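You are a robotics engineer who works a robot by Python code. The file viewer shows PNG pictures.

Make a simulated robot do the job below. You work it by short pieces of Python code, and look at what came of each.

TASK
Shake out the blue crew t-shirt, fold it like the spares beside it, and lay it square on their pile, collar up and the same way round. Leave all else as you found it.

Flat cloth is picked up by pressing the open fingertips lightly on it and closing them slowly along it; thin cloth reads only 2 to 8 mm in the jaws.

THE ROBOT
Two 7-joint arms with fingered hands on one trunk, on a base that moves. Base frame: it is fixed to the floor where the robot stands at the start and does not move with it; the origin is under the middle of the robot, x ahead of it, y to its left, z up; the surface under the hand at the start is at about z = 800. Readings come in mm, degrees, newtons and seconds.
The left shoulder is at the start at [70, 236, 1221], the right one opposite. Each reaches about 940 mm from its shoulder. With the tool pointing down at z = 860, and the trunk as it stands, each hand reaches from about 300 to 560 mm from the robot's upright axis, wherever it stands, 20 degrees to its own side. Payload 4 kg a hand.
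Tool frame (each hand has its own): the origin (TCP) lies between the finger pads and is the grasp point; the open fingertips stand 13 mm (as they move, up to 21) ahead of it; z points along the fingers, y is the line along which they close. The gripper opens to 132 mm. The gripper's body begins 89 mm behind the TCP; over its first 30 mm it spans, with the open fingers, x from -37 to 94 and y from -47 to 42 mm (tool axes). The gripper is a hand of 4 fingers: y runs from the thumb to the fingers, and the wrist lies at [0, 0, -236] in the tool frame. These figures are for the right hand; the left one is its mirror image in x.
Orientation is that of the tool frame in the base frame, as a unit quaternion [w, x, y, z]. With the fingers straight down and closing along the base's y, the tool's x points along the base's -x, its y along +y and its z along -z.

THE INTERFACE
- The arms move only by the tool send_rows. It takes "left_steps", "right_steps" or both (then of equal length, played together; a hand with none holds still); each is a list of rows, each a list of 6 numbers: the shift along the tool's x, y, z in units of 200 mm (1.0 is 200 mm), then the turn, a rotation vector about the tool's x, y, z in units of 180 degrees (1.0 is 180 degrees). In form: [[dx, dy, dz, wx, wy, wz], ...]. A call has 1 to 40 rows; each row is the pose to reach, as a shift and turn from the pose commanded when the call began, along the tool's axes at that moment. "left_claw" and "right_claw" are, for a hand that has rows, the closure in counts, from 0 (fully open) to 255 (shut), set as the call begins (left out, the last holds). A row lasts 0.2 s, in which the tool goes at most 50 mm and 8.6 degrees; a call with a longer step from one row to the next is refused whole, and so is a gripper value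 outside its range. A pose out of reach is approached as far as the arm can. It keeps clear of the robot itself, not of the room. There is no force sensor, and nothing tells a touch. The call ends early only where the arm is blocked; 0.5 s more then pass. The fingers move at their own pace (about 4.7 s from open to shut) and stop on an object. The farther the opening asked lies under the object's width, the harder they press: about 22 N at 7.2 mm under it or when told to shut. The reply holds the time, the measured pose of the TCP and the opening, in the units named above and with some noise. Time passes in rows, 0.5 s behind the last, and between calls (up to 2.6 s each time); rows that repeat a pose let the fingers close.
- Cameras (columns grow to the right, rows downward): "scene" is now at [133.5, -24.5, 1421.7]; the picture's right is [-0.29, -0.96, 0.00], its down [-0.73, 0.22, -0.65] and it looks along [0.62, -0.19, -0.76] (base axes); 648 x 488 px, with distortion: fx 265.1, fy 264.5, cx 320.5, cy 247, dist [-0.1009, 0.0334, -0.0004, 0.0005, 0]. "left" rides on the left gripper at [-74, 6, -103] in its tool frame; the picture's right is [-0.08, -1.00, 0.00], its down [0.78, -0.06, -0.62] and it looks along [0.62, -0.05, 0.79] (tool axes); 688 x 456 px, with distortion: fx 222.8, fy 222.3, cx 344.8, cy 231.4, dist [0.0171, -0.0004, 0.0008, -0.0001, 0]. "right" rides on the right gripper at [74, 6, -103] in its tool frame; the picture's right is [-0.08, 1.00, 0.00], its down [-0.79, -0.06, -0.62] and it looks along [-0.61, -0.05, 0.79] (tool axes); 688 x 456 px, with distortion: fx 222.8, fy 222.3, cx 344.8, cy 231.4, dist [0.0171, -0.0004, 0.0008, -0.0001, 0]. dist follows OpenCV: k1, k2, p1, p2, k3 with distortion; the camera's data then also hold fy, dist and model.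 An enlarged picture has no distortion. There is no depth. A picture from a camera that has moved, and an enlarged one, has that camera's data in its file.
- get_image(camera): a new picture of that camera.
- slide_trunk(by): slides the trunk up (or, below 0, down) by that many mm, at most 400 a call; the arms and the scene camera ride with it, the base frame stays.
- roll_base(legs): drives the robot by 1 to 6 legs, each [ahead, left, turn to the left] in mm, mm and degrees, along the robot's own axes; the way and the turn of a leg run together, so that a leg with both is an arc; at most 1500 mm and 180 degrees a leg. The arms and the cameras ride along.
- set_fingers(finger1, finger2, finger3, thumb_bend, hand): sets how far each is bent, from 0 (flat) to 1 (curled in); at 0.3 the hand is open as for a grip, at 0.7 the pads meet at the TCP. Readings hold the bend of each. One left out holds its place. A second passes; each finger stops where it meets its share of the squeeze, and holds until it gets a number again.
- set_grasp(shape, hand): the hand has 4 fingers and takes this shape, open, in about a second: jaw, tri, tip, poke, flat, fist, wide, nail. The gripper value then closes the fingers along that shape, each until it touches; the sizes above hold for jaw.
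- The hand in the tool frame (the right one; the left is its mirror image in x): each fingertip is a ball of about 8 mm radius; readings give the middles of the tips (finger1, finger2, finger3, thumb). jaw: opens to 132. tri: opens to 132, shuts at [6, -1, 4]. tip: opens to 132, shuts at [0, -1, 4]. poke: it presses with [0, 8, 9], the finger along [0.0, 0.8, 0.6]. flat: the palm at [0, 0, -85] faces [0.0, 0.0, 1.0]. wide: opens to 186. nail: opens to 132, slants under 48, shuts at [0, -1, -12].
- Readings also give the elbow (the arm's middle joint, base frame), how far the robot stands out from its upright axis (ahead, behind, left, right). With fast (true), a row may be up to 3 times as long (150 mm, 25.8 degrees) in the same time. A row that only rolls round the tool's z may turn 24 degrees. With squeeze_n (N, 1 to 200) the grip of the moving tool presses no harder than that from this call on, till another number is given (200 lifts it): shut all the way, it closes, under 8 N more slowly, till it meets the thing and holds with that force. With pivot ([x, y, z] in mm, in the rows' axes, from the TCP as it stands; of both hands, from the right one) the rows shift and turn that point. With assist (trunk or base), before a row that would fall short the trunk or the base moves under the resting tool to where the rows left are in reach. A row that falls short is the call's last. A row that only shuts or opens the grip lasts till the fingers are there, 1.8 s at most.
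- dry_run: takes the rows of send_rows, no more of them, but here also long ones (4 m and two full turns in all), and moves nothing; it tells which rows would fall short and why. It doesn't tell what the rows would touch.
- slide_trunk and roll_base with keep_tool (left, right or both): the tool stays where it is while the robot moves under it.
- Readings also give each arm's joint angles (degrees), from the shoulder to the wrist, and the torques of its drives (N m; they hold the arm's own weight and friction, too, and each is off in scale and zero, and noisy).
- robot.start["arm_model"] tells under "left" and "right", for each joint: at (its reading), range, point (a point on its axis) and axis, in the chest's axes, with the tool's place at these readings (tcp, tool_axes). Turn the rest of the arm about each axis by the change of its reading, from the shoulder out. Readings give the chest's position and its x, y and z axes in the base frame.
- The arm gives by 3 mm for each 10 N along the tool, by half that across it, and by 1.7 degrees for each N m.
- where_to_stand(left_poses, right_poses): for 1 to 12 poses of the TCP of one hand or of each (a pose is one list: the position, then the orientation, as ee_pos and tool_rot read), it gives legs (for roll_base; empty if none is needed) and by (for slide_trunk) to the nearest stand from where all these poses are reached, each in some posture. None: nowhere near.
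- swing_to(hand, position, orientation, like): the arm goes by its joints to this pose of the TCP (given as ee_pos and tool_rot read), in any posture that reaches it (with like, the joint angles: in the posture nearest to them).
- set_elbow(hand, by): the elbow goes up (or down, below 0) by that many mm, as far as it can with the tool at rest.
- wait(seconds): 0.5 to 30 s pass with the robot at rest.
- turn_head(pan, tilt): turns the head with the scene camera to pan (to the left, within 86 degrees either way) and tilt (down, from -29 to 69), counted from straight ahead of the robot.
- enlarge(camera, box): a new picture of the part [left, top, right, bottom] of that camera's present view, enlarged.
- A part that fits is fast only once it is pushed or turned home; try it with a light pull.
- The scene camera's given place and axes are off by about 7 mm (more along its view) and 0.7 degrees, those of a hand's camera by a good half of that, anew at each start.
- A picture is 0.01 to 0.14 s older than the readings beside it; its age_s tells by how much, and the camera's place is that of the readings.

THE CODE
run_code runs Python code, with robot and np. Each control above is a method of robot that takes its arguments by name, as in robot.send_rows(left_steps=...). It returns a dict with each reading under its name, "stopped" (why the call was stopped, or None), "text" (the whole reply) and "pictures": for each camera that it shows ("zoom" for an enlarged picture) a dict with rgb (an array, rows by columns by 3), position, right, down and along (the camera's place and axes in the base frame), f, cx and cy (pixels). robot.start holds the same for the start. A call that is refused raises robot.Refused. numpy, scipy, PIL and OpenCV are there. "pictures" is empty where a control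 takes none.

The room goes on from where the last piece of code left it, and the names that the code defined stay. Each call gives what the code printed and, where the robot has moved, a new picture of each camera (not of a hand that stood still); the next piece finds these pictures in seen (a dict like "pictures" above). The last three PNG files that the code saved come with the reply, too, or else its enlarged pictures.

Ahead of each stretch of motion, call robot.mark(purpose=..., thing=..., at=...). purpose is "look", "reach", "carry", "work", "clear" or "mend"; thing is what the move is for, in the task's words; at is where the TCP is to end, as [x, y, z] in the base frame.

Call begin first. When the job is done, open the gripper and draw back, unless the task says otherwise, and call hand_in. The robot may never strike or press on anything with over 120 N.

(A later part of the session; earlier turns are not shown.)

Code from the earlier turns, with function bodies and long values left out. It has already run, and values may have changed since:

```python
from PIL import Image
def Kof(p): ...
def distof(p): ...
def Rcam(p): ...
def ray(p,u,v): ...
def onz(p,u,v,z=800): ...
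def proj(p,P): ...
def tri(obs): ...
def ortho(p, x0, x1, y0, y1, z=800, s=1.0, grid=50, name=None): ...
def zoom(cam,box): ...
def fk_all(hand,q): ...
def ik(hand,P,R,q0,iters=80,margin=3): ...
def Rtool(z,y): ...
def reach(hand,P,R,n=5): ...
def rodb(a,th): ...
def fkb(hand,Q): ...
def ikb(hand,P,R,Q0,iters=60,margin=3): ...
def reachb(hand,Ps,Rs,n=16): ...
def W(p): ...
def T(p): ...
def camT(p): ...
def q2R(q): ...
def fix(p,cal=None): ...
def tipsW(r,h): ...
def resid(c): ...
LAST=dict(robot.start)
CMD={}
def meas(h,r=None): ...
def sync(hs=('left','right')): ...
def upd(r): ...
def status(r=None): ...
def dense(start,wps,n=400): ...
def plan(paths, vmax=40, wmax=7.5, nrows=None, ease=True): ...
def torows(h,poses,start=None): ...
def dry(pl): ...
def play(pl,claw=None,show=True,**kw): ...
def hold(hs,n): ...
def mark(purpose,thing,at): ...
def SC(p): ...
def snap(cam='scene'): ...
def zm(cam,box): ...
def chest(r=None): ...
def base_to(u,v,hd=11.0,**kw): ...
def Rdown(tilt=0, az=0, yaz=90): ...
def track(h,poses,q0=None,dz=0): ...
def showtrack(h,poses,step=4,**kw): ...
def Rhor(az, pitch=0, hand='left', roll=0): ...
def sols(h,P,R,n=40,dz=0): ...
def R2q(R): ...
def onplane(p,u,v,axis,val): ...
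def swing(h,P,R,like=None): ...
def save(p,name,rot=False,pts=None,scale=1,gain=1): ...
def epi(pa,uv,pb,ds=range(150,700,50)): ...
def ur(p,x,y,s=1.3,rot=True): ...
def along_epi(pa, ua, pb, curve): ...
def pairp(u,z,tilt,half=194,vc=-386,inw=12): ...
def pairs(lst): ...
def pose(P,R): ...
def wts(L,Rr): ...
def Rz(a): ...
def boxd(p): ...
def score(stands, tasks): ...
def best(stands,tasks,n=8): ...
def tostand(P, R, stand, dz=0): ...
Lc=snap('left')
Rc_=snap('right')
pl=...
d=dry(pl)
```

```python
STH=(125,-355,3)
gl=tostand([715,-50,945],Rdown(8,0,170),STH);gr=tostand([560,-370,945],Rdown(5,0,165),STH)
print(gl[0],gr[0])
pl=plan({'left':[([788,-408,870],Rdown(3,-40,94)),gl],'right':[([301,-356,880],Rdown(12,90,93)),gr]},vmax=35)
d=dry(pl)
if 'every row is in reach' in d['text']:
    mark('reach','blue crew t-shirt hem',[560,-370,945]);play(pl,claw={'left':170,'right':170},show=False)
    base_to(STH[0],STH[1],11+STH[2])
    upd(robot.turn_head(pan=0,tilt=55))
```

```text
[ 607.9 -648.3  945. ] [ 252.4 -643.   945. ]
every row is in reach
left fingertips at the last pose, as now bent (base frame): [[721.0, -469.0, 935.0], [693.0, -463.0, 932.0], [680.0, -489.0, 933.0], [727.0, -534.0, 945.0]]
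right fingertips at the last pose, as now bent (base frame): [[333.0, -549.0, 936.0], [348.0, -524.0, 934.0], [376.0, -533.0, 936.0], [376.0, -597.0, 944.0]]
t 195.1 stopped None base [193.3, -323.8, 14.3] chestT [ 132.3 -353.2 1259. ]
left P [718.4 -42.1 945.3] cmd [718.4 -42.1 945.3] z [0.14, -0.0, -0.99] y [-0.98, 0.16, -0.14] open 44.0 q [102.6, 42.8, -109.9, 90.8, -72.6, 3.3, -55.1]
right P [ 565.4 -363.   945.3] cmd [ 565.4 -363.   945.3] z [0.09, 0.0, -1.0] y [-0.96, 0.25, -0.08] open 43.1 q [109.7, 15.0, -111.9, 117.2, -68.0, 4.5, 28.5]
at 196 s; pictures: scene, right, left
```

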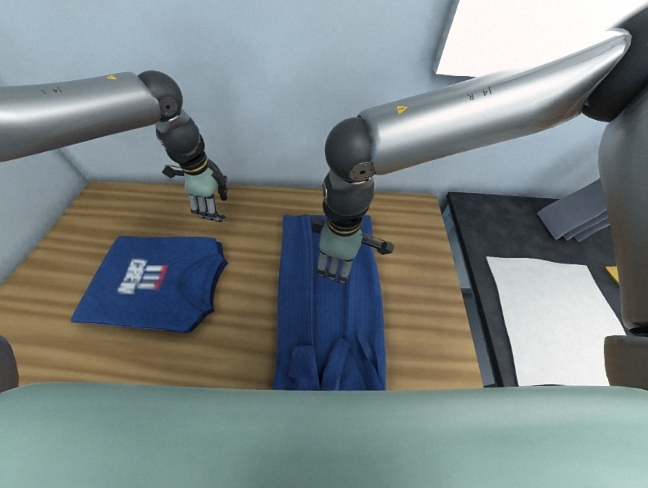

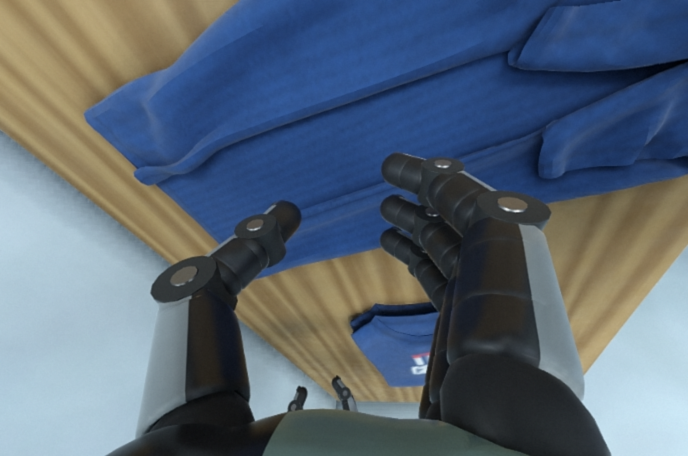

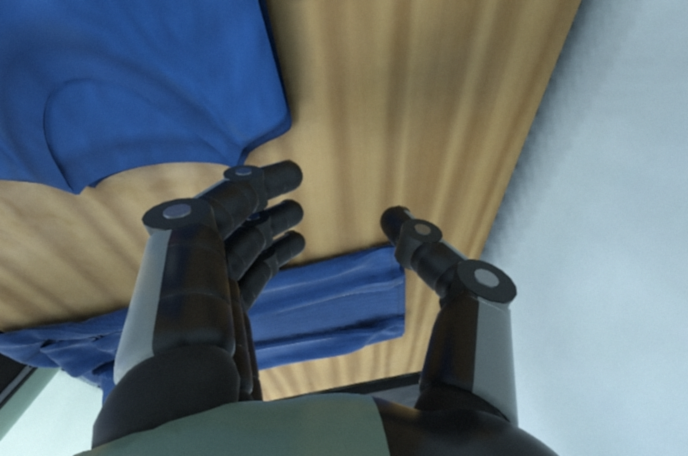

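```python
RH=Rdown(3,3,183)
pl=plan({'left':[([775,-190,915],Rdown(5,0,180)),([790,-228,880],RH)],'right':[([745,-425,915],Rdown(4,0,178)),([802,-440,880],RH)]},vmax=38)
d=dry(pl)
if 'every row is in reach' in d['text']:
    mark('reach','blue crew t-shirt hem',[802,-440,815]);play(pl,claw={'left':165,'right':165})
    Lc=snap('left');Rc_=snap('right');Sc=snap()
    a=ortho(Lc,700,880,-380,-150,z=807,s=2.2,grid=50);b=ortho(Rc_,700,880,-520,-290,z=807,s=2.2,grid=50)
    Image.fromarray(np.hstack([a,b])).save('a.png')
```

```text
every row is in reach
left fingertips at the last pose, as now bent (base frame): [[784.0, -58.0, 874.0], [789.0, -80.0, 874.0], [795.0, -102.0, 874.0], [848.0, -65.0, 879.0]]
right fingertips at the last pose, as now bent (base frame): [[848.0, -308.0, 874.0], [842.0, -286.0, 874.0], [836.0, -263.0, 874.0], [901.0, -271.0, 878.0]]
t 199.4 stopped None base [193.2, -323.7, 14.3] chestT [ 133.2 -353.7 1259.3]
left P [ 789.1 -227.4  880. ] cmd [ 790. -228.  880.] z [0.05, 0.01, -1.0] y [-1.0, -0.05, -0.05] open 46.4 q [92.8, 6.2, -112.5, 53.7, -71.2, 12.5, -41.1]
right P [ 801.4 -439.2  880.3] cmd [ 802. -440.  880.] z [0.05, 0.0, -1.0] y [-1.0, -0.05, -0.05] open 45.5 q [99.4, 9.6, -126.6, 62.3, -60.1, 21.3, -32.9]
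at 199 s; pictures: scene, right, left, a.png
```

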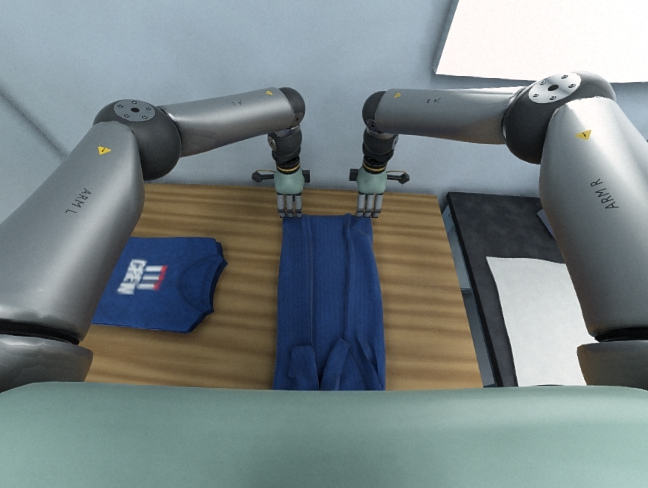

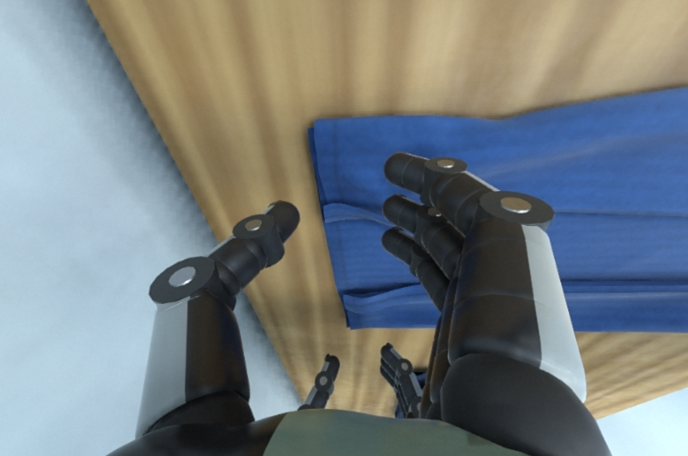

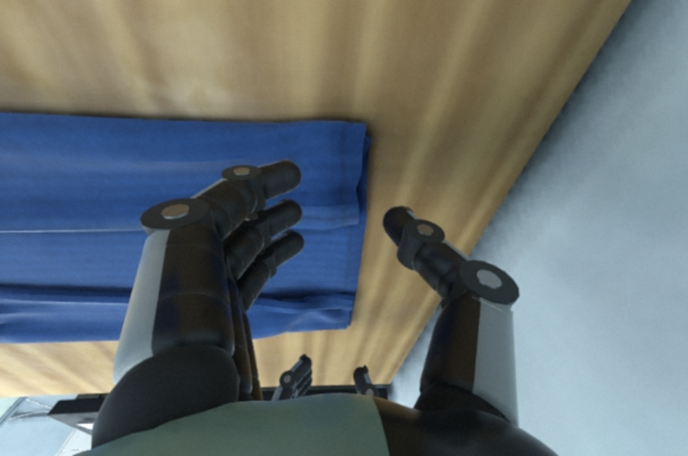

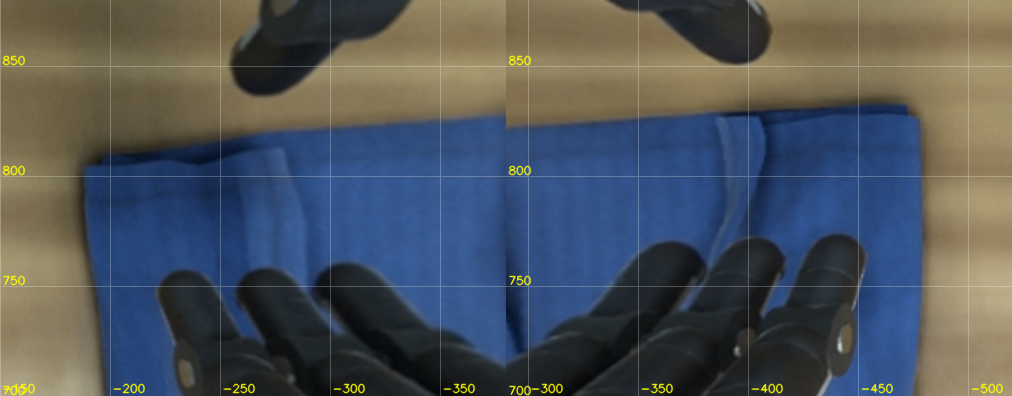

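```python
RH=Rdown(4,183,184)
pl=plan({'left':[([799,-226,845],RH),([799,-226,816],RH)],'right':[([816,-443,845],RH),([816,-443,815],RH)]},vmax=16)
showtrack('left',pl['left'],step=9);d=dry(pl)
if 'every row is in reach' in d['text']:
    play(pl,claw={'left':170,'right':170})
    print(T(tipsW(LAST,'left')),T(tipsW(LAST,'right')))
```

```text
0 [ 792.1 -227.5  874.9] [  91.6    3.5 -114.    47.6  -71.5   15.6  -43.5] err 0.0 0.0 elbow [ 534.  -100.7 1255.7]
5 [ 799. -226.  816.] [  84.1  -11.4 -144.    22.6  -59.8   46.7  -41. ] err 1.5 0.3 elbow [ 522.4 -180.7 1198.9]
max err 1.4931127642006892 0.2980784063678895
every row is in reach
left fingertips at the last pose, as now bent (base frame): [[790.0, -55.0, 813.0], [796.0, -77.0, 813.0], [802.0, -99.0, 813.0], [858.0, -61.0, 811.0]]
right fingertips at the last pose, as now bent (base frame): [[861.0, -309.0, 813.0], [855.0, -287.0, 813.0], [849.0, -265.0, 813.0], [916.0, -271.0, 809.0]]
t 201.9 stopped None base [193.2, -323.7, 14.3] chestT [ 133.3 -354.1 1259. ]
left P [ 798.8 -225.7  816.3] cmd [ 799. -226.  816.] z [-0.07, 0.0, -1.0] y [-0.99, -0.07, 0.07] open 44.0 q [83.7, -12.0, -144.3, 21.0, -61.2, 47.4, -42.3]
right P [ 816.1 -442.9  816.1] cmd [ 816. -443.  815.] z [-0.07, -0.0, -1.0] y [-1.0, -0.07, 0.07] open 44.0 q [86.2, -5.1, -139.2, 28.3, -61.0, 41.8, -45.8]
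[[ 767.5 -204.6  813.4]
 [ 768.1 -228.2  813.5]
 [ 770.  -249.9  813.7]
 [ 830.2 -223.6  810.7]] [[ 786.5 -468.4  813.1]
 [ 785.5 -444.6  812.7]
 [ 784.6 -422.2  813.1]
 [ 847.6 -440.5  810. ]]
at 202 s; pictures: scene, right, left
```

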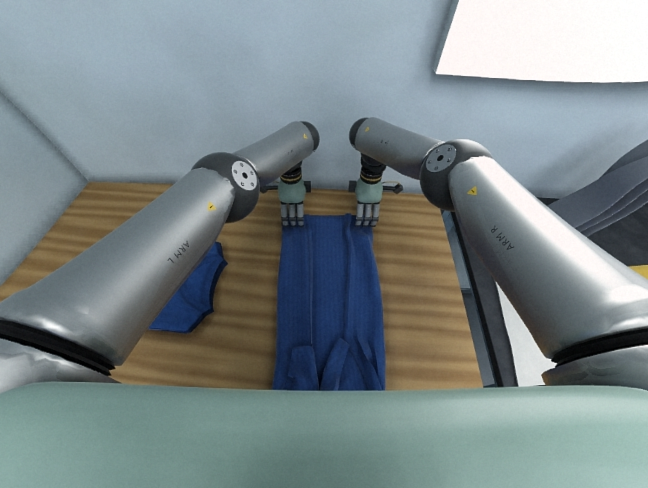

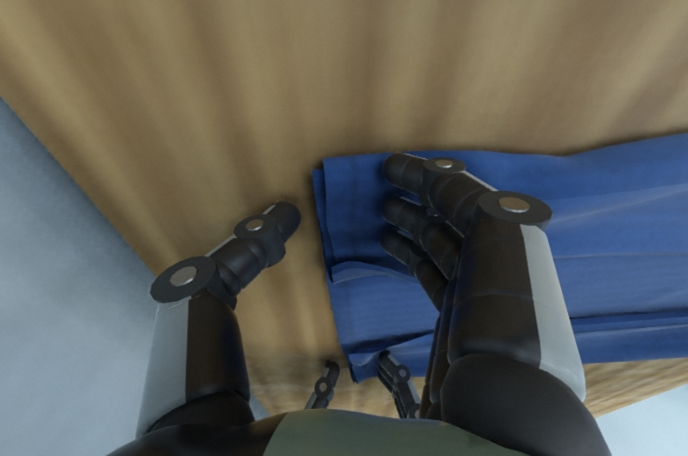

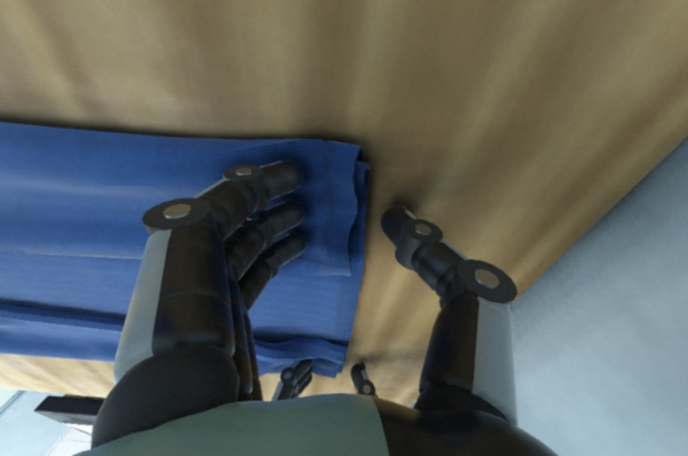

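```python
pl={}
for h in ('left','right'):
    P,R=CMD[h];pl[h]=[(P+[-13*min(1,(i+1)/8),0,-2.5+(1.2 if i>7 else 0)],R) for i in range(10)]
play(pl,claw={'left':255,'right':255})
print(LAST['left_fingertips'],LAST['right_fingertips'])
```

```text
t 204.3 stopped None base [193.2, -323.7, 14.3] chestT [ 131.6 -354.1 1259.3]
left P [ 784.8 -225.4  817.4] cmd [ 786.  -226.   814.7] z [-0.07, -0.0, -1.0] y [-1.0, -0.07, 0.07] open 0.0 q [85.6, -6.8, -130.4, 29.3, -66.9, 33.9, -46.1]
right P [ 801.9 -443.   816.2] cmd [ 803.  -443.   813.7] z [-0.07, -0.0, -1.0] y [-1.0, -0.07, 0.07] open 0.0 q [88.0, -0.7, -132.0, 37.0, -62.8, 33.6, -45.2]
[[-23.1, 2.1, 5.3], [-0.4, 5.9, 6.0], [22.8, 3.1, 5.0], [0.9, -13.4, 4.9]] [[22.9, 2.7, 5.2], [0.3, 10.6, 5.7], [-23.5, 3.8, 6.4], [-0.2, -10.3, 5.3]]
at 204 s; pictures: scene, right, left
```

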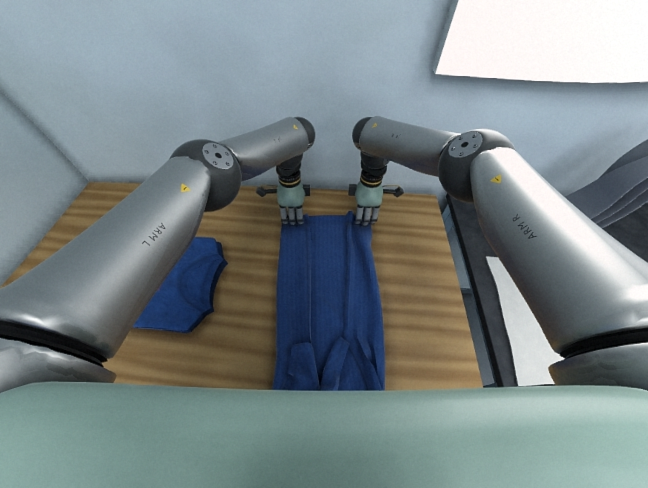

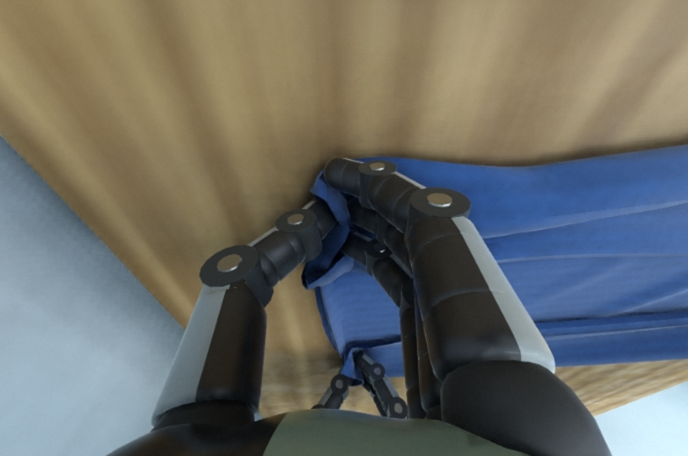

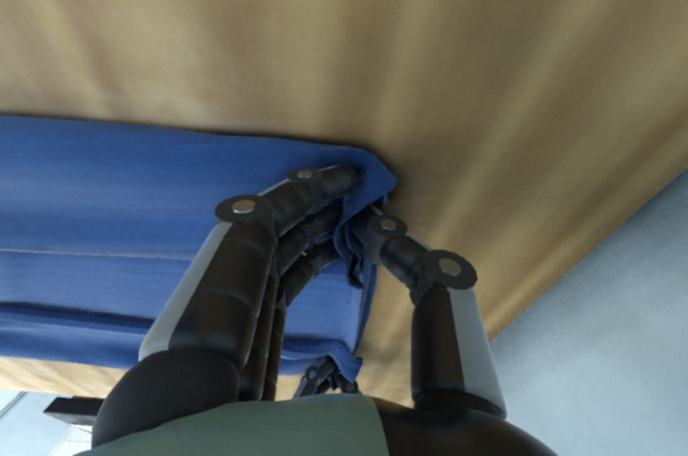

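```python
pl=plan({'left':[([800,-225,832],Rdown(8,3,184)),([872,-220,836],Rdown(28,3,184))],'right':[([815,-442,832],Rdown(8,3,184)),([884,-438,836],Rdown(28,3,184))]},vmax=18)
d=dry(pl)
if 'every row is in reach' in d['text']:
    mark('work','blue crew t-shirt hem',[884,-438,836]);play(pl)
    print(LAST['left_fingertips'],LAST['right_fingertips'])
    Zs=zm('scene',[235,175,425,395]);save(Zs,'b.png',gain=1.4,scale=1.3)
```

```text
every row is in reach
left fingertips at the last pose, as now bent (base frame): [[897.0, -26.0, 838.0], [894.0, -50.0, 828.0], [908.0, -70.0, 838.0], [907.0, -47.0, 837.0]]
right fingertips at the last pose, as now bent (base frame): [[963.0, -281.0, 839.0], [944.0, -263.0, 825.0], [947.0, -238.0, 833.0], [958.0, -259.0, 836.0]]
t 207.8 stopped None base [193.2, -323.7, 14.3] chestT [ 133.2 -354.  1259.2]
left P [ 871.7 -219.7  836.8] cmd [ 872. -220.  836.] z [0.47, 0.03, -0.88] y [-0.88, -0.06, -0.47] open 0.0 q [88.2, 10.4, -117.4, 61.0, -47.9, -11.4, -35.8]
right P [ 884.3 -438.3  836.5] cmd [ 884. -438.  836.] z [0.47, 0.03, -0.88] y [-0.88, -0.06, -0.47] open 0.0 q [91.1, 14.3, -123.0, 65.4, -44.0, -9.4, -35.5]
[[-23.6, -7.4, 0.2], [-0.3, 9.4, 7.3], [22.7, -7.3, 0.5], [0.4, -8.5, 4.1]] [[23.0, -7.4, 0.0], [0.1, 12.6, 6.6], [-23.0, -0.6, 3.3], [-0.3, -4.6, 2.9]]
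at 208 s; pictures: scene, right, left, b.png
```

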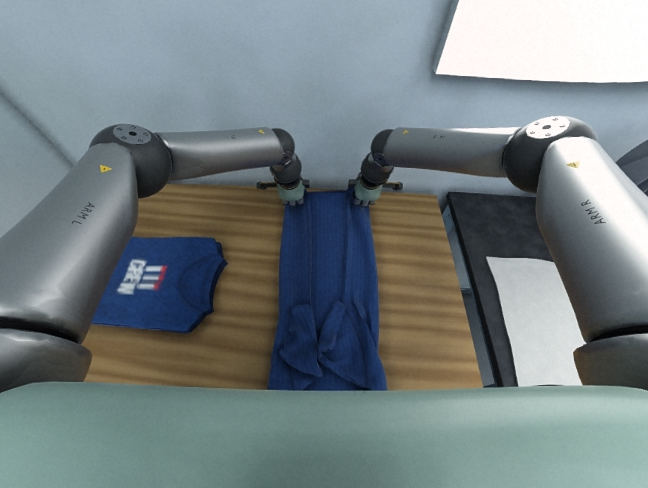

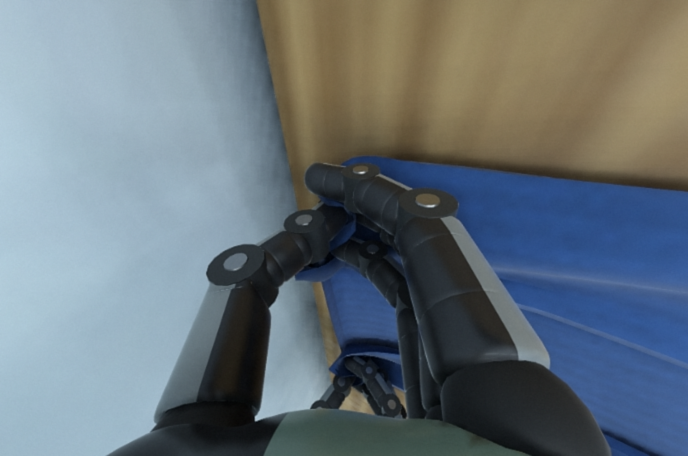

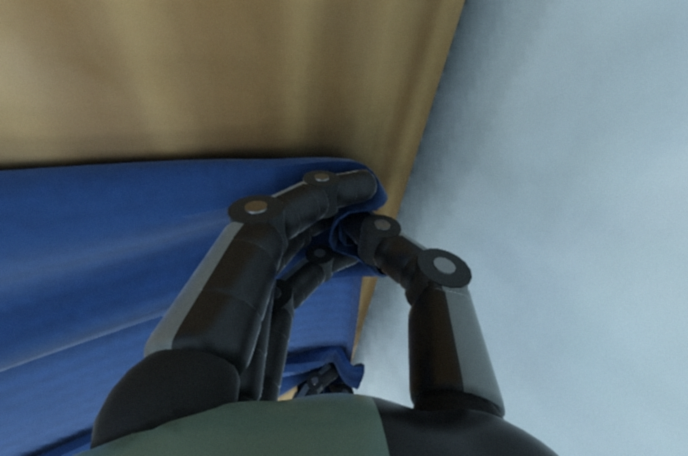

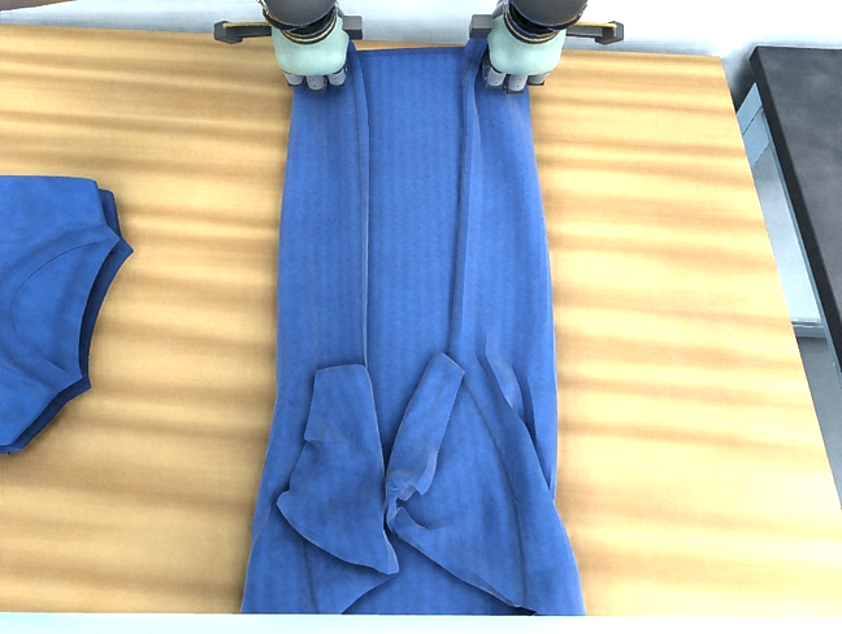

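```python
def hp(u,z,tilt,half=109,ang=3.0,v0=-329,u0=878):
    c=np.array([u,v0+(u-u0)*np.tan(np.radians(ang)),z]);e=np.array([-np.sin(np.radians(ang)),np.cos(np.radians(ang)),0]);R=Rdown(tilt,ang,180+ang)
    return {'left':(c+e*half,R),'right':(c-e*half,R)}
pl=plan(pairs([hp(842,905,26),hp(725,1005,20)]),vmax=30)
d=dry(pl)
if 'every row is in reach' in d['text']:
    mark('work','blue crew t-shirt hem',[540,-455,1005]);play(pl,show=False)
    base_to(-55,-363,14)
    Zs=zm('scene',[225,170,425,400]);save(Zs,'b.png',gain=1.4,scale=1.3);ortho(Zs,150,700,-600,-130,z=808,s=1.5,name='o.png');
```

```text
every row is in reach
left fingertips at the last pose, as now bent (base frame): [[750.0, -63.0, 1008.0], [743.0, -88.0, 995.0], [761.0, -107.0, 1007.0], [757.0, -84.0, 1004.0]]
right fingertips at the last pose, as now bent (base frame): [[814.0, -319.0, 1008.0], [792.0, -300.0, 995.0], [798.0, -275.0, 1003.0], [807.0, -296.0, 1004.0]]
t 212.5 stopped None base [13.7, -364.8, 14.0] chestT [ -51.7 -362.6 1259. ]
left P [ 535.9 -239.9 1005.4] cmd [ 535.9 -239.9 1005.4] z [0.34, 0.01, -0.94] y [-0.94, -0.04, -0.34] open 0.0 q [110.2, 23.6, -109.2, 102.2, -71.1, -4.0, -12.6]
right P [ 546.4 -458.2 1005.5] cmd [ 546.4 -458.2 1005.5] z [0.35, 0.02, -0.94] y [-0.94, -0.04, -0.35] open 0.0 q [112.4, 28.5, -112.2, 105.2, -69.0, -3.7, -14.0]
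at 213 s; pictures: scene, right, left, b.png, o.png
```

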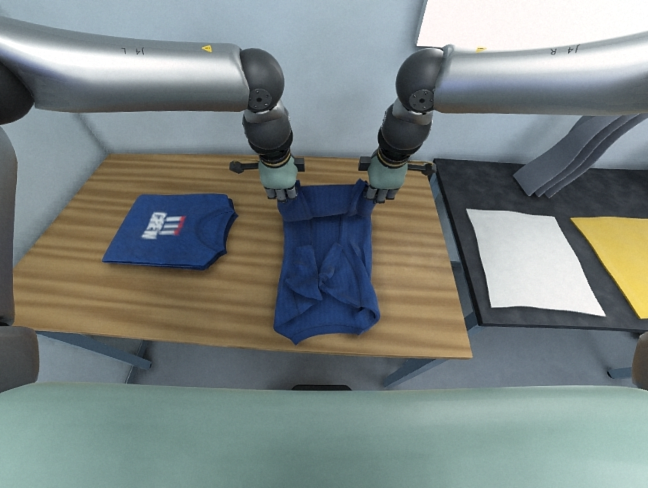

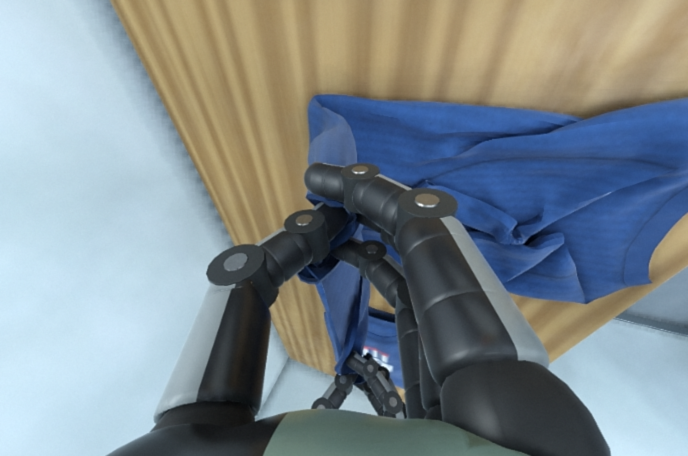

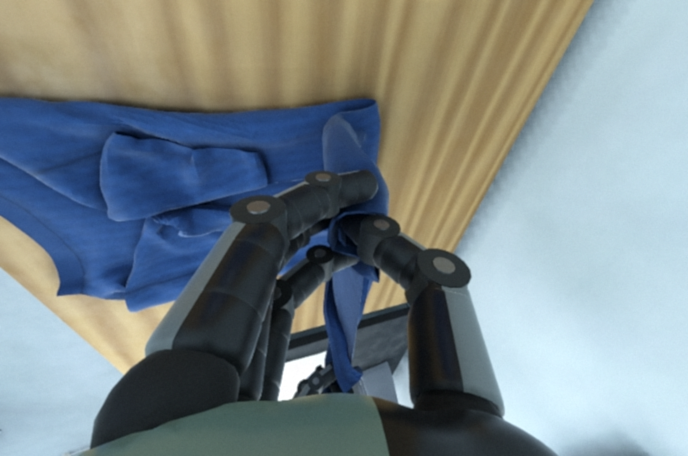

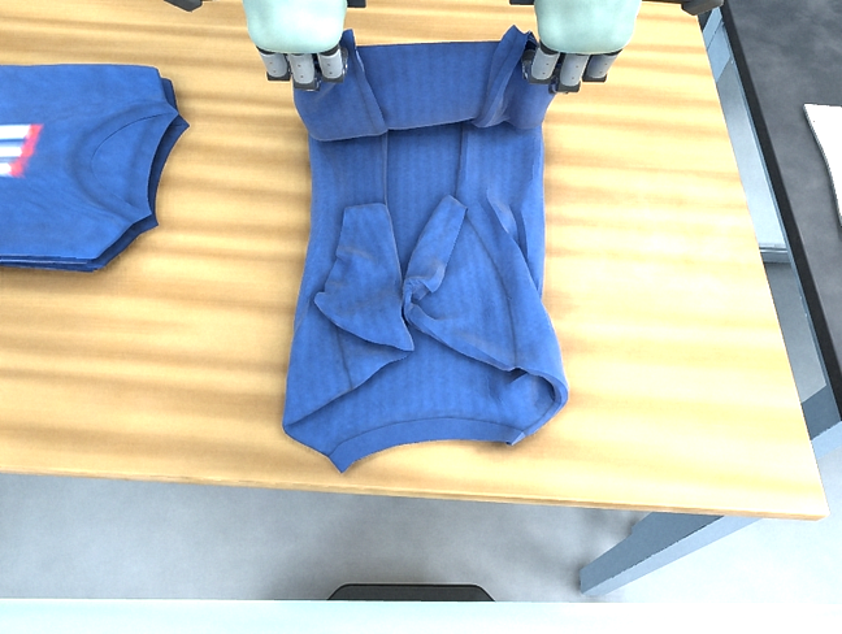

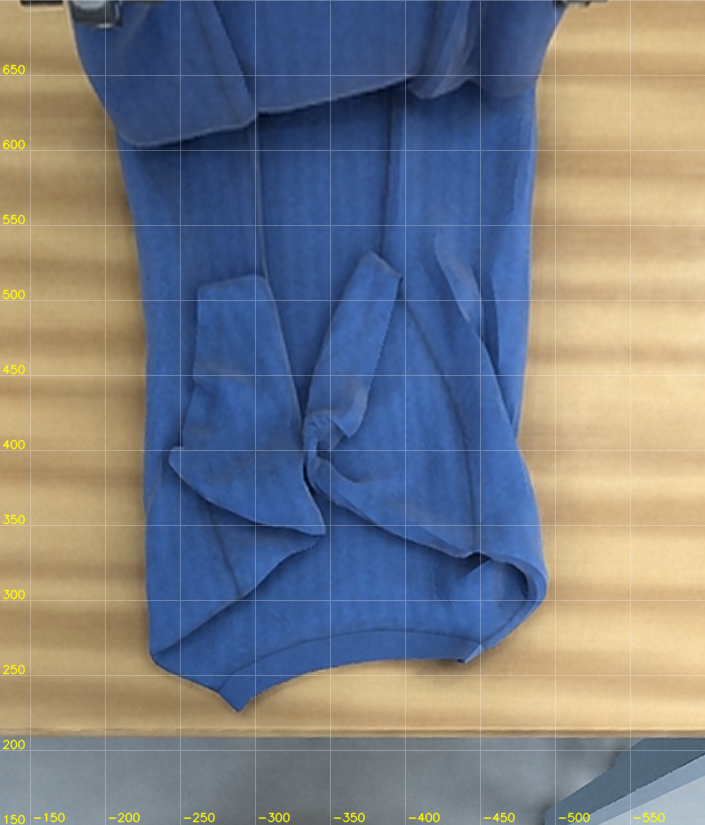

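```python
status()
Zt=zm('scene',[265,270,390,355]);save(Zt,'a.png',gain=1.4,scale=1.4)
Zr=zm('right',[520,80,688,310]);save(Zr,'b.png',gain=1.3)
```

```text
t 212.5 stopped None base [13.7, -364.8, 14.0] chestT [ -51.7 -362.6 1259. ]
left P [ 535.9 -239.9 1005.4] cmd [ 535.9 -239.9 1005.4] z [0.34, 0.01, -0.94] y [-0.94, -0.04, -0.34] open 0.0 q [110.2, 23.6, -109.2, 102.2, -71.1, -4.0, -12.6]
right P [ 546.4 -458.2 1005.5] cmd [ 546.4 -458.2 1005.5] z [0.35, 0.02, -0.94] y [-0.94, -0.04, -0.35] open 0.0 q [112.4, 28.5, -112.2, 105.2, -69.0, -3.7, -14.0]
at 213 s; pictures: a.png, b.png
```

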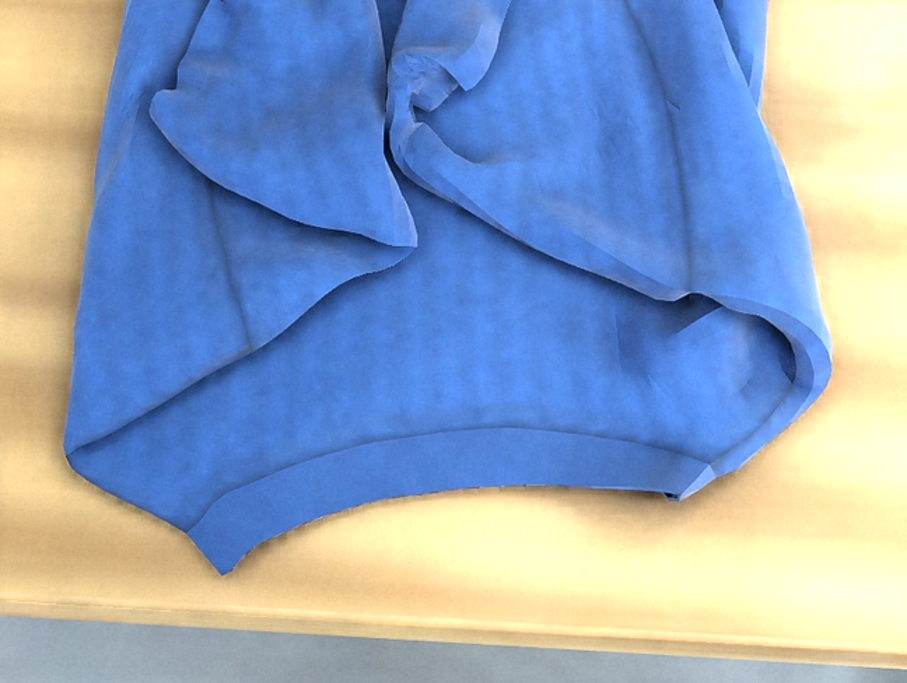

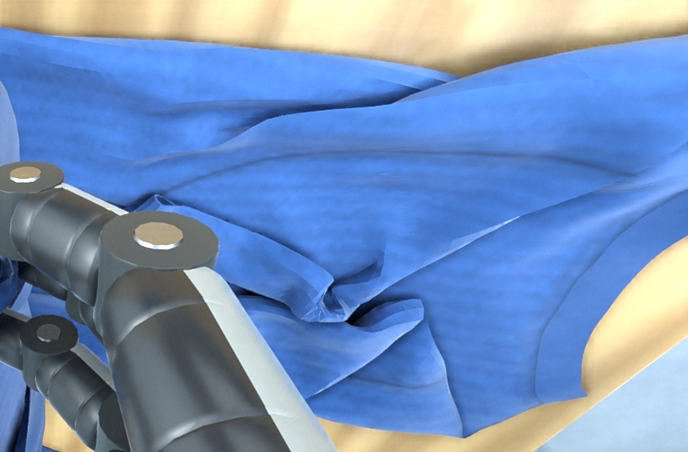

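```python
R1_=Rdown(12,4,185);R2_=Rdown(8,5,185)
pl=plan({'left':[([425,-246,965],R1_),([345,-250,895],R2_),([312,-252,858],R2_)],'right':[([440,-464,965],R1_),([364,-468,895],R2_),([332,-469,860],R2_)]},vmax=28)
d=dry(pl)
if 'every row is in reach' in d['text']:
    mark('work','blue crew t-shirt hem',[332,-469,860]);play(pl)
    Zs=zm('scene',[225,170,425,400]);save(Zs,'b.png',gain=1.4,scale=1.3);ortho(Zs,150,700,-600,-130,z=815,s=1.5,name='o.png');
```

```text
every row is in reach
left fingertips at the last pose, as now bent (base frame): [[356.0, -164.0, 859.0], [347.0, -191.0, 849.0], [368.0, -209.0, 858.0], [363.0, -186.0, 856.0]]
right fingertips at the last pose, as now bent (base frame): [[428.0, -417.0, 861.0], [404.0, -400.0, 852.0], [411.0, -374.0, 858.0], [420.0, -396.0, 858.0]]
t 215.9 stopped None base [13.9, -364.7, 14.0] chestT [ -51.8 -362.5 1257.9]
left P [ 312.  -252.3  857.8] cmd [ 312. -252.  858.] z [0.14, 0.01, -0.99] y [-0.99, -0.09, -0.14] open 0.0 q [98.0, 20.6, -117.9, 129.5, -68.2, -17.4, 17.7]
right P [ 331.9 -468.7  859.8] cmd [ 332. -469.  860.] z [0.14, 0.01, -0.99] y [-0.99, -0.09, -0.14] open 0.0 q [97.8, 29.0, -118.2, 131.5, -68.0, -18.7, 6.8]
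at 216 s; pictures: scene, right, left, b.png, o.png
```

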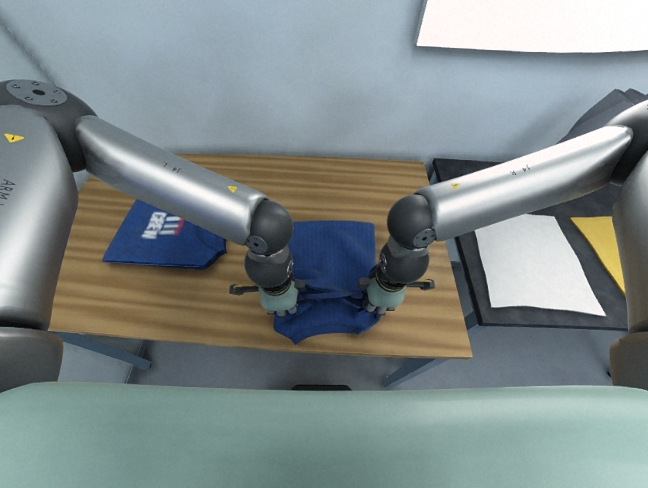

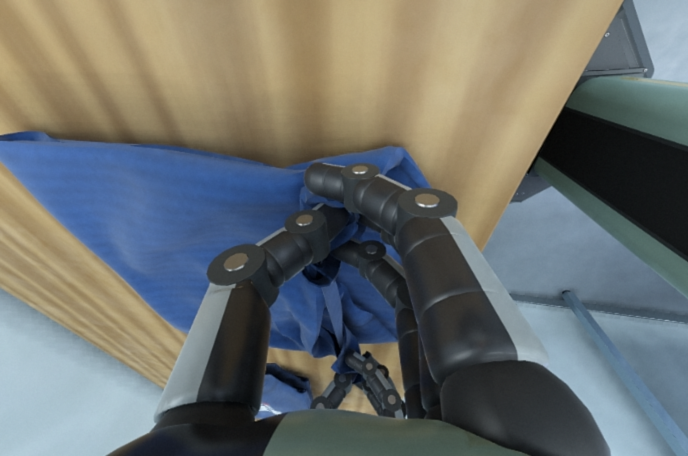

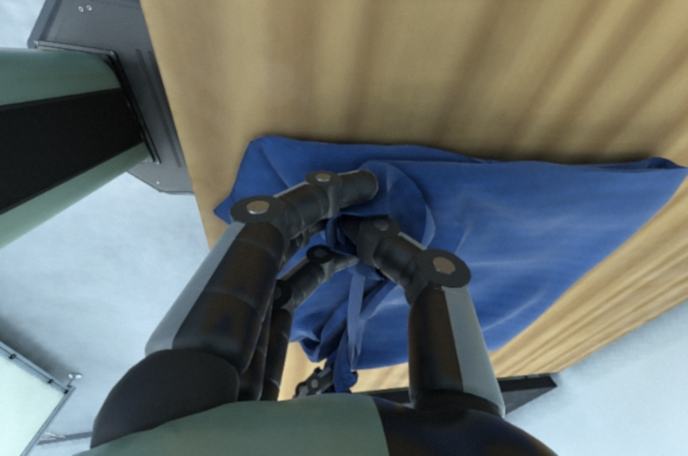

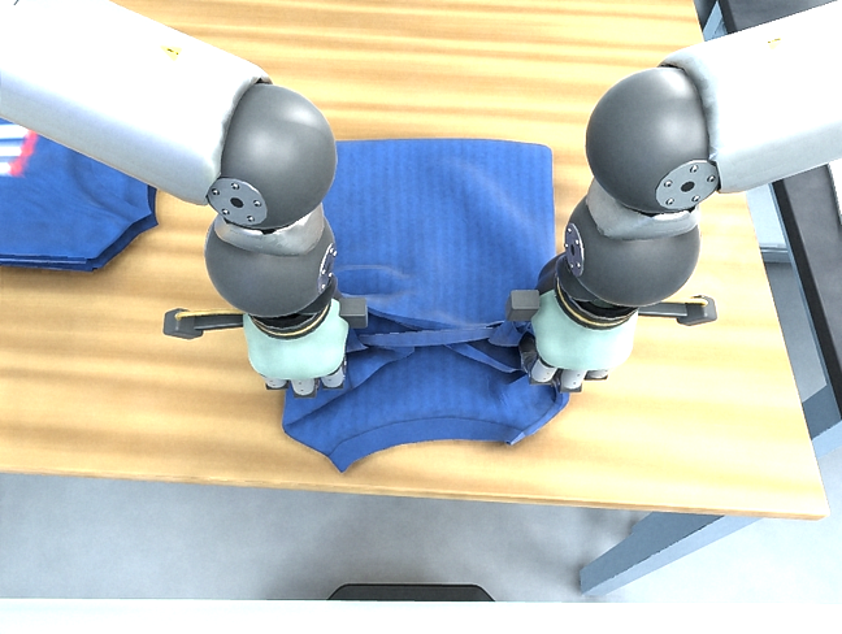

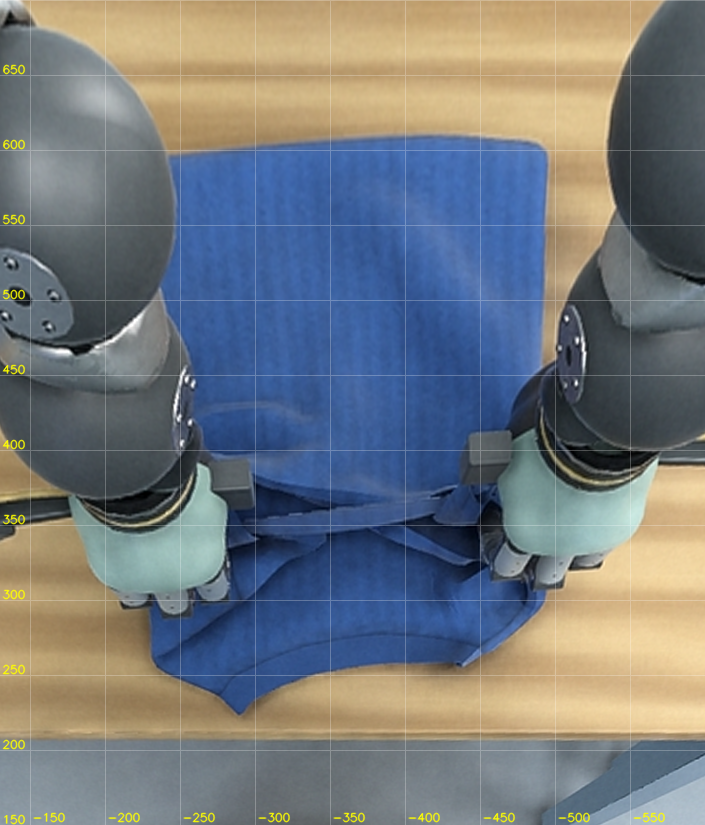

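```python
Zt=zm('scene',[275,265,385,340]);save(Zt,'a.png',gain=1.4,scale=1.4)
Zl=zm('left',[260,125,500,400]);save(Zl,'b.png',gain=1.8,scale=1.4)
Zr=zm('right',[210,130,440,400]);save(Zr,'c.png',gain=1.6,scale=1.4)
```

```text
at 216 s; pictures: a.png, b.png, c.png
```

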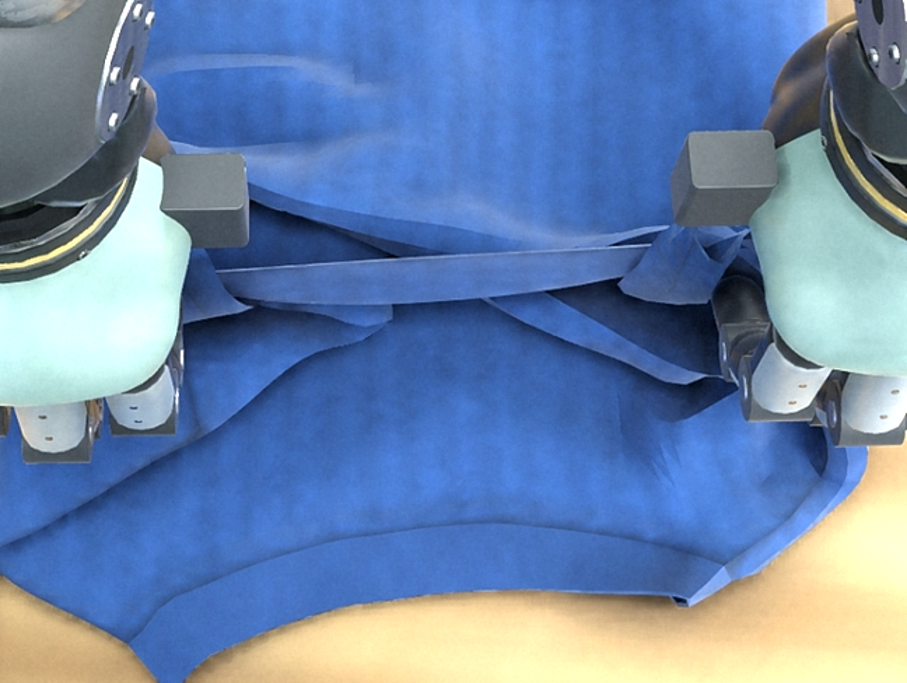

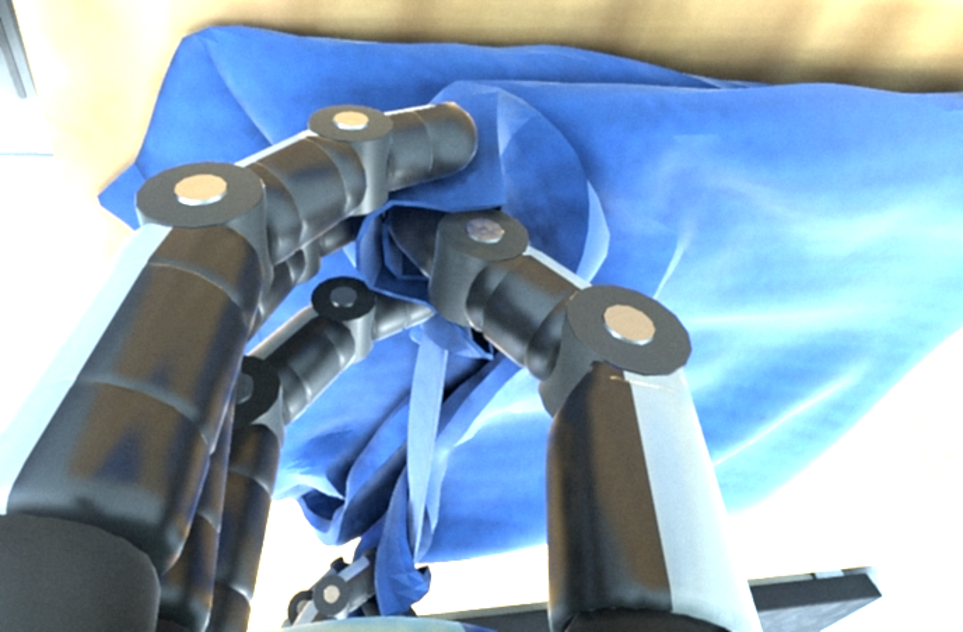

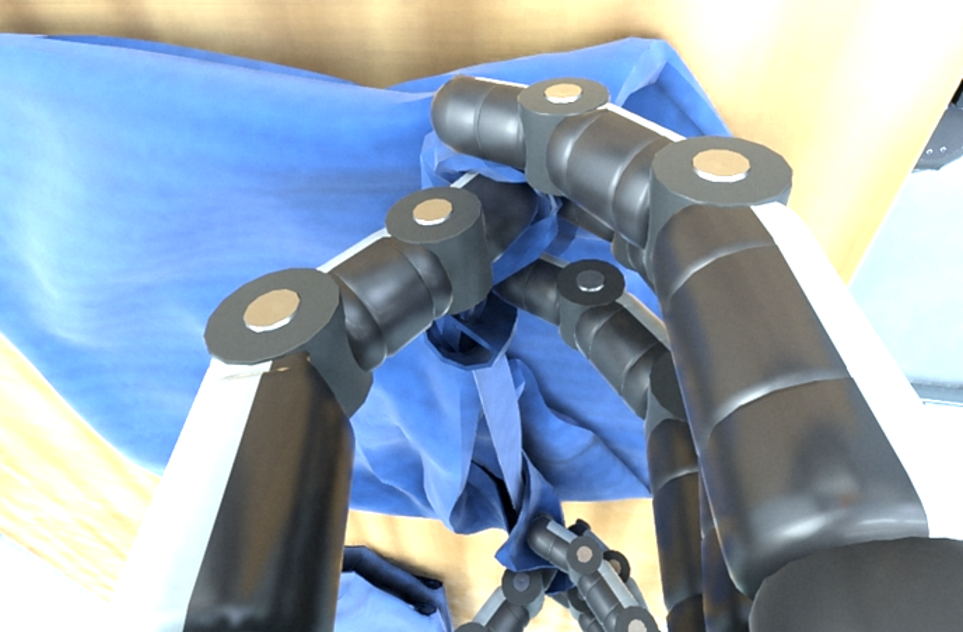

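```python
R2_=Rdown(6,5,185)
pl=plan({'left':[([290,-253,850],R2_),([281,-253,838],R2_)],'right':[([315,-470,854],R2_),([307,-470,843],R2_)]},vmax=12)
d=dry(pl)
if 'every row is in reach' in d['text']:
    mark('work','blue crew t-shirt hem',[307,-470,843]);play(pl,show=False)
    mark('clear','blue crew t-shirt hem',[307,-470,843])
    for h in ('left','right'): upd(robot.set_fingers(hand=h,finger1=0.5,finger2=0.42,finger3=0.5,thumb_bend=0.64))
    status();print(LAST['left_fingertips'],LAST['right_fingertips'])
```

```text
every row is in reach
left fingertips at the last pose, as now bent (base frame): [[326.0, -171.0, 838.0], [316.0, -198.0, 829.0], [338.0, -216.0, 837.0], [331.0, -194.0, 835.0]]
right fingertips at the last pose, as now bent (base frame): [[404.0, -423.0, 844.0], [379.0, -406.0, 835.0], [387.0, -380.0, 841.0], [396.0, -401.0, 841.0]]
t 220.3 stopped None base [13.9, -364.7, 14.0] chestT [ -52.1 -362.5 1261. ]
left P [ 281.3 -253.4  837.6] cmd [ 281. -253.  838.] z [0.1, 0.01, -0.99] y [-0.99, -0.09, -0.1] open 49.1 q [94.2, 19.3, -119.6, 130.7, -67.7, -20.5, 19.9]
right P [ 306.9 -470.   843.9] cmd [ 307. -470.  843.] z [0.1, 0.01, -1.0] y [-0.99, -0.09, -0.1] open 30.8 q [95.3, 28.2, -120.0, 132.1, -66.7, -20.2, 7.7]
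[[-23.3, 39.7, 5.3], [-0.5, 53.6, 5.5], [23.1, 39.7, 6.4], [0.0, -19.0, 4.9]] [[22.4, 20.3, 5.7], [0.0, 43.4, 6.6], [-22.0, 23.5, 6.3], [-0.5, -20.1, 4.0]]
at 220 s; pictures: scene, right, left
```

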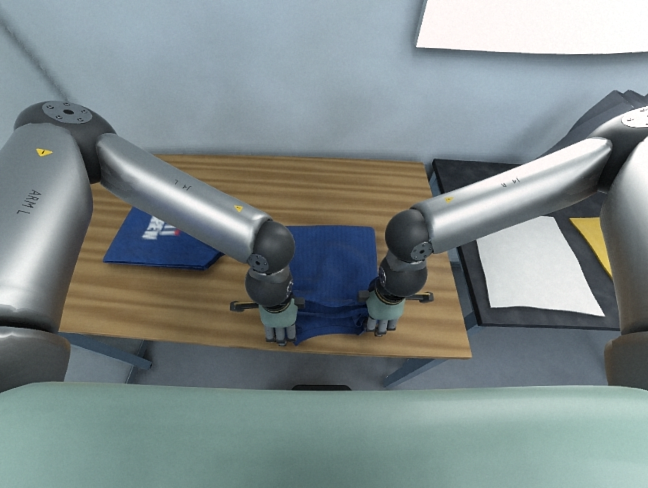

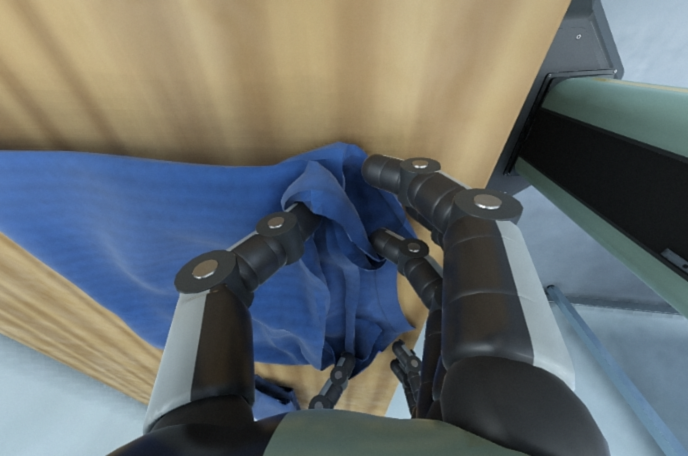

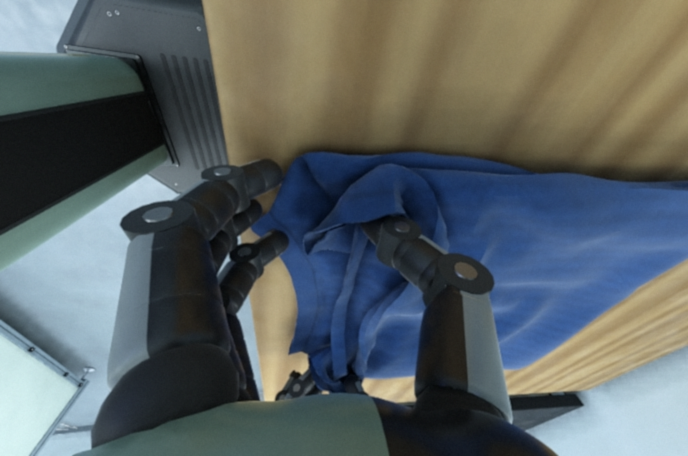

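```python
R2_=Rdown(3,5,185)
pl=plan({'left':[([255,-255,833],R2_),([232,-257,836],R2_),([232,-255,895],R2_)],'right':[([280,-471,838],R2_),([256,-472,841],R2_),([256,-470,897],R2_)]},vmax=16)
d=dry(pl)
if 'every row is in reach' in d['text']:
    mark('work','blue crew t-shirt hem',[256,-470,897]);play(pl)
    Zt=zm('scene',[255,215,405,355]);save(Zt,'a.png',gain=1.4,scale=1.4)
```

```text
every row is in reach
left fingertips at the last pose, as now bent (base frame): [[232.0, -196.0, 887.0], [225.0, -222.0, 886.0], [245.0, -240.0, 886.0], [295.0, -202.0, 891.0]]
right fingertips at the last pose, as now bent (base frame): [[312.0, -445.0, 889.0], [289.0, -427.0, 890.0], [296.0, -401.0, 890.0], [360.0, -407.0, 894.0]]
t 223.9 stopped None base [13.9, -364.7, 14.0] chestT [ -52.3 -362.7 1259.1]
left P [ 232.1 -256.1  893.5] cmd [ 232. -255.  895.] z [0.06, 0.01, -1.0] y [-0.99, -0.09, -0.06] open 49.1 q [100.9, 17.7, -113.5, 142.1, -71.3, -11.7, 32.9]
right P [ 255.9 -470.2  897.7] cmd [ 256. -470.  897.] z [0.05, 0.01, -1.0] y [-0.99, -0.09, -0.05] open 49.7 q [101.9, 27.1, -114.8, 143.7, -70.7, -11.8, 20.9]
at 224 s; pictures: scene, right, left, a.png
```

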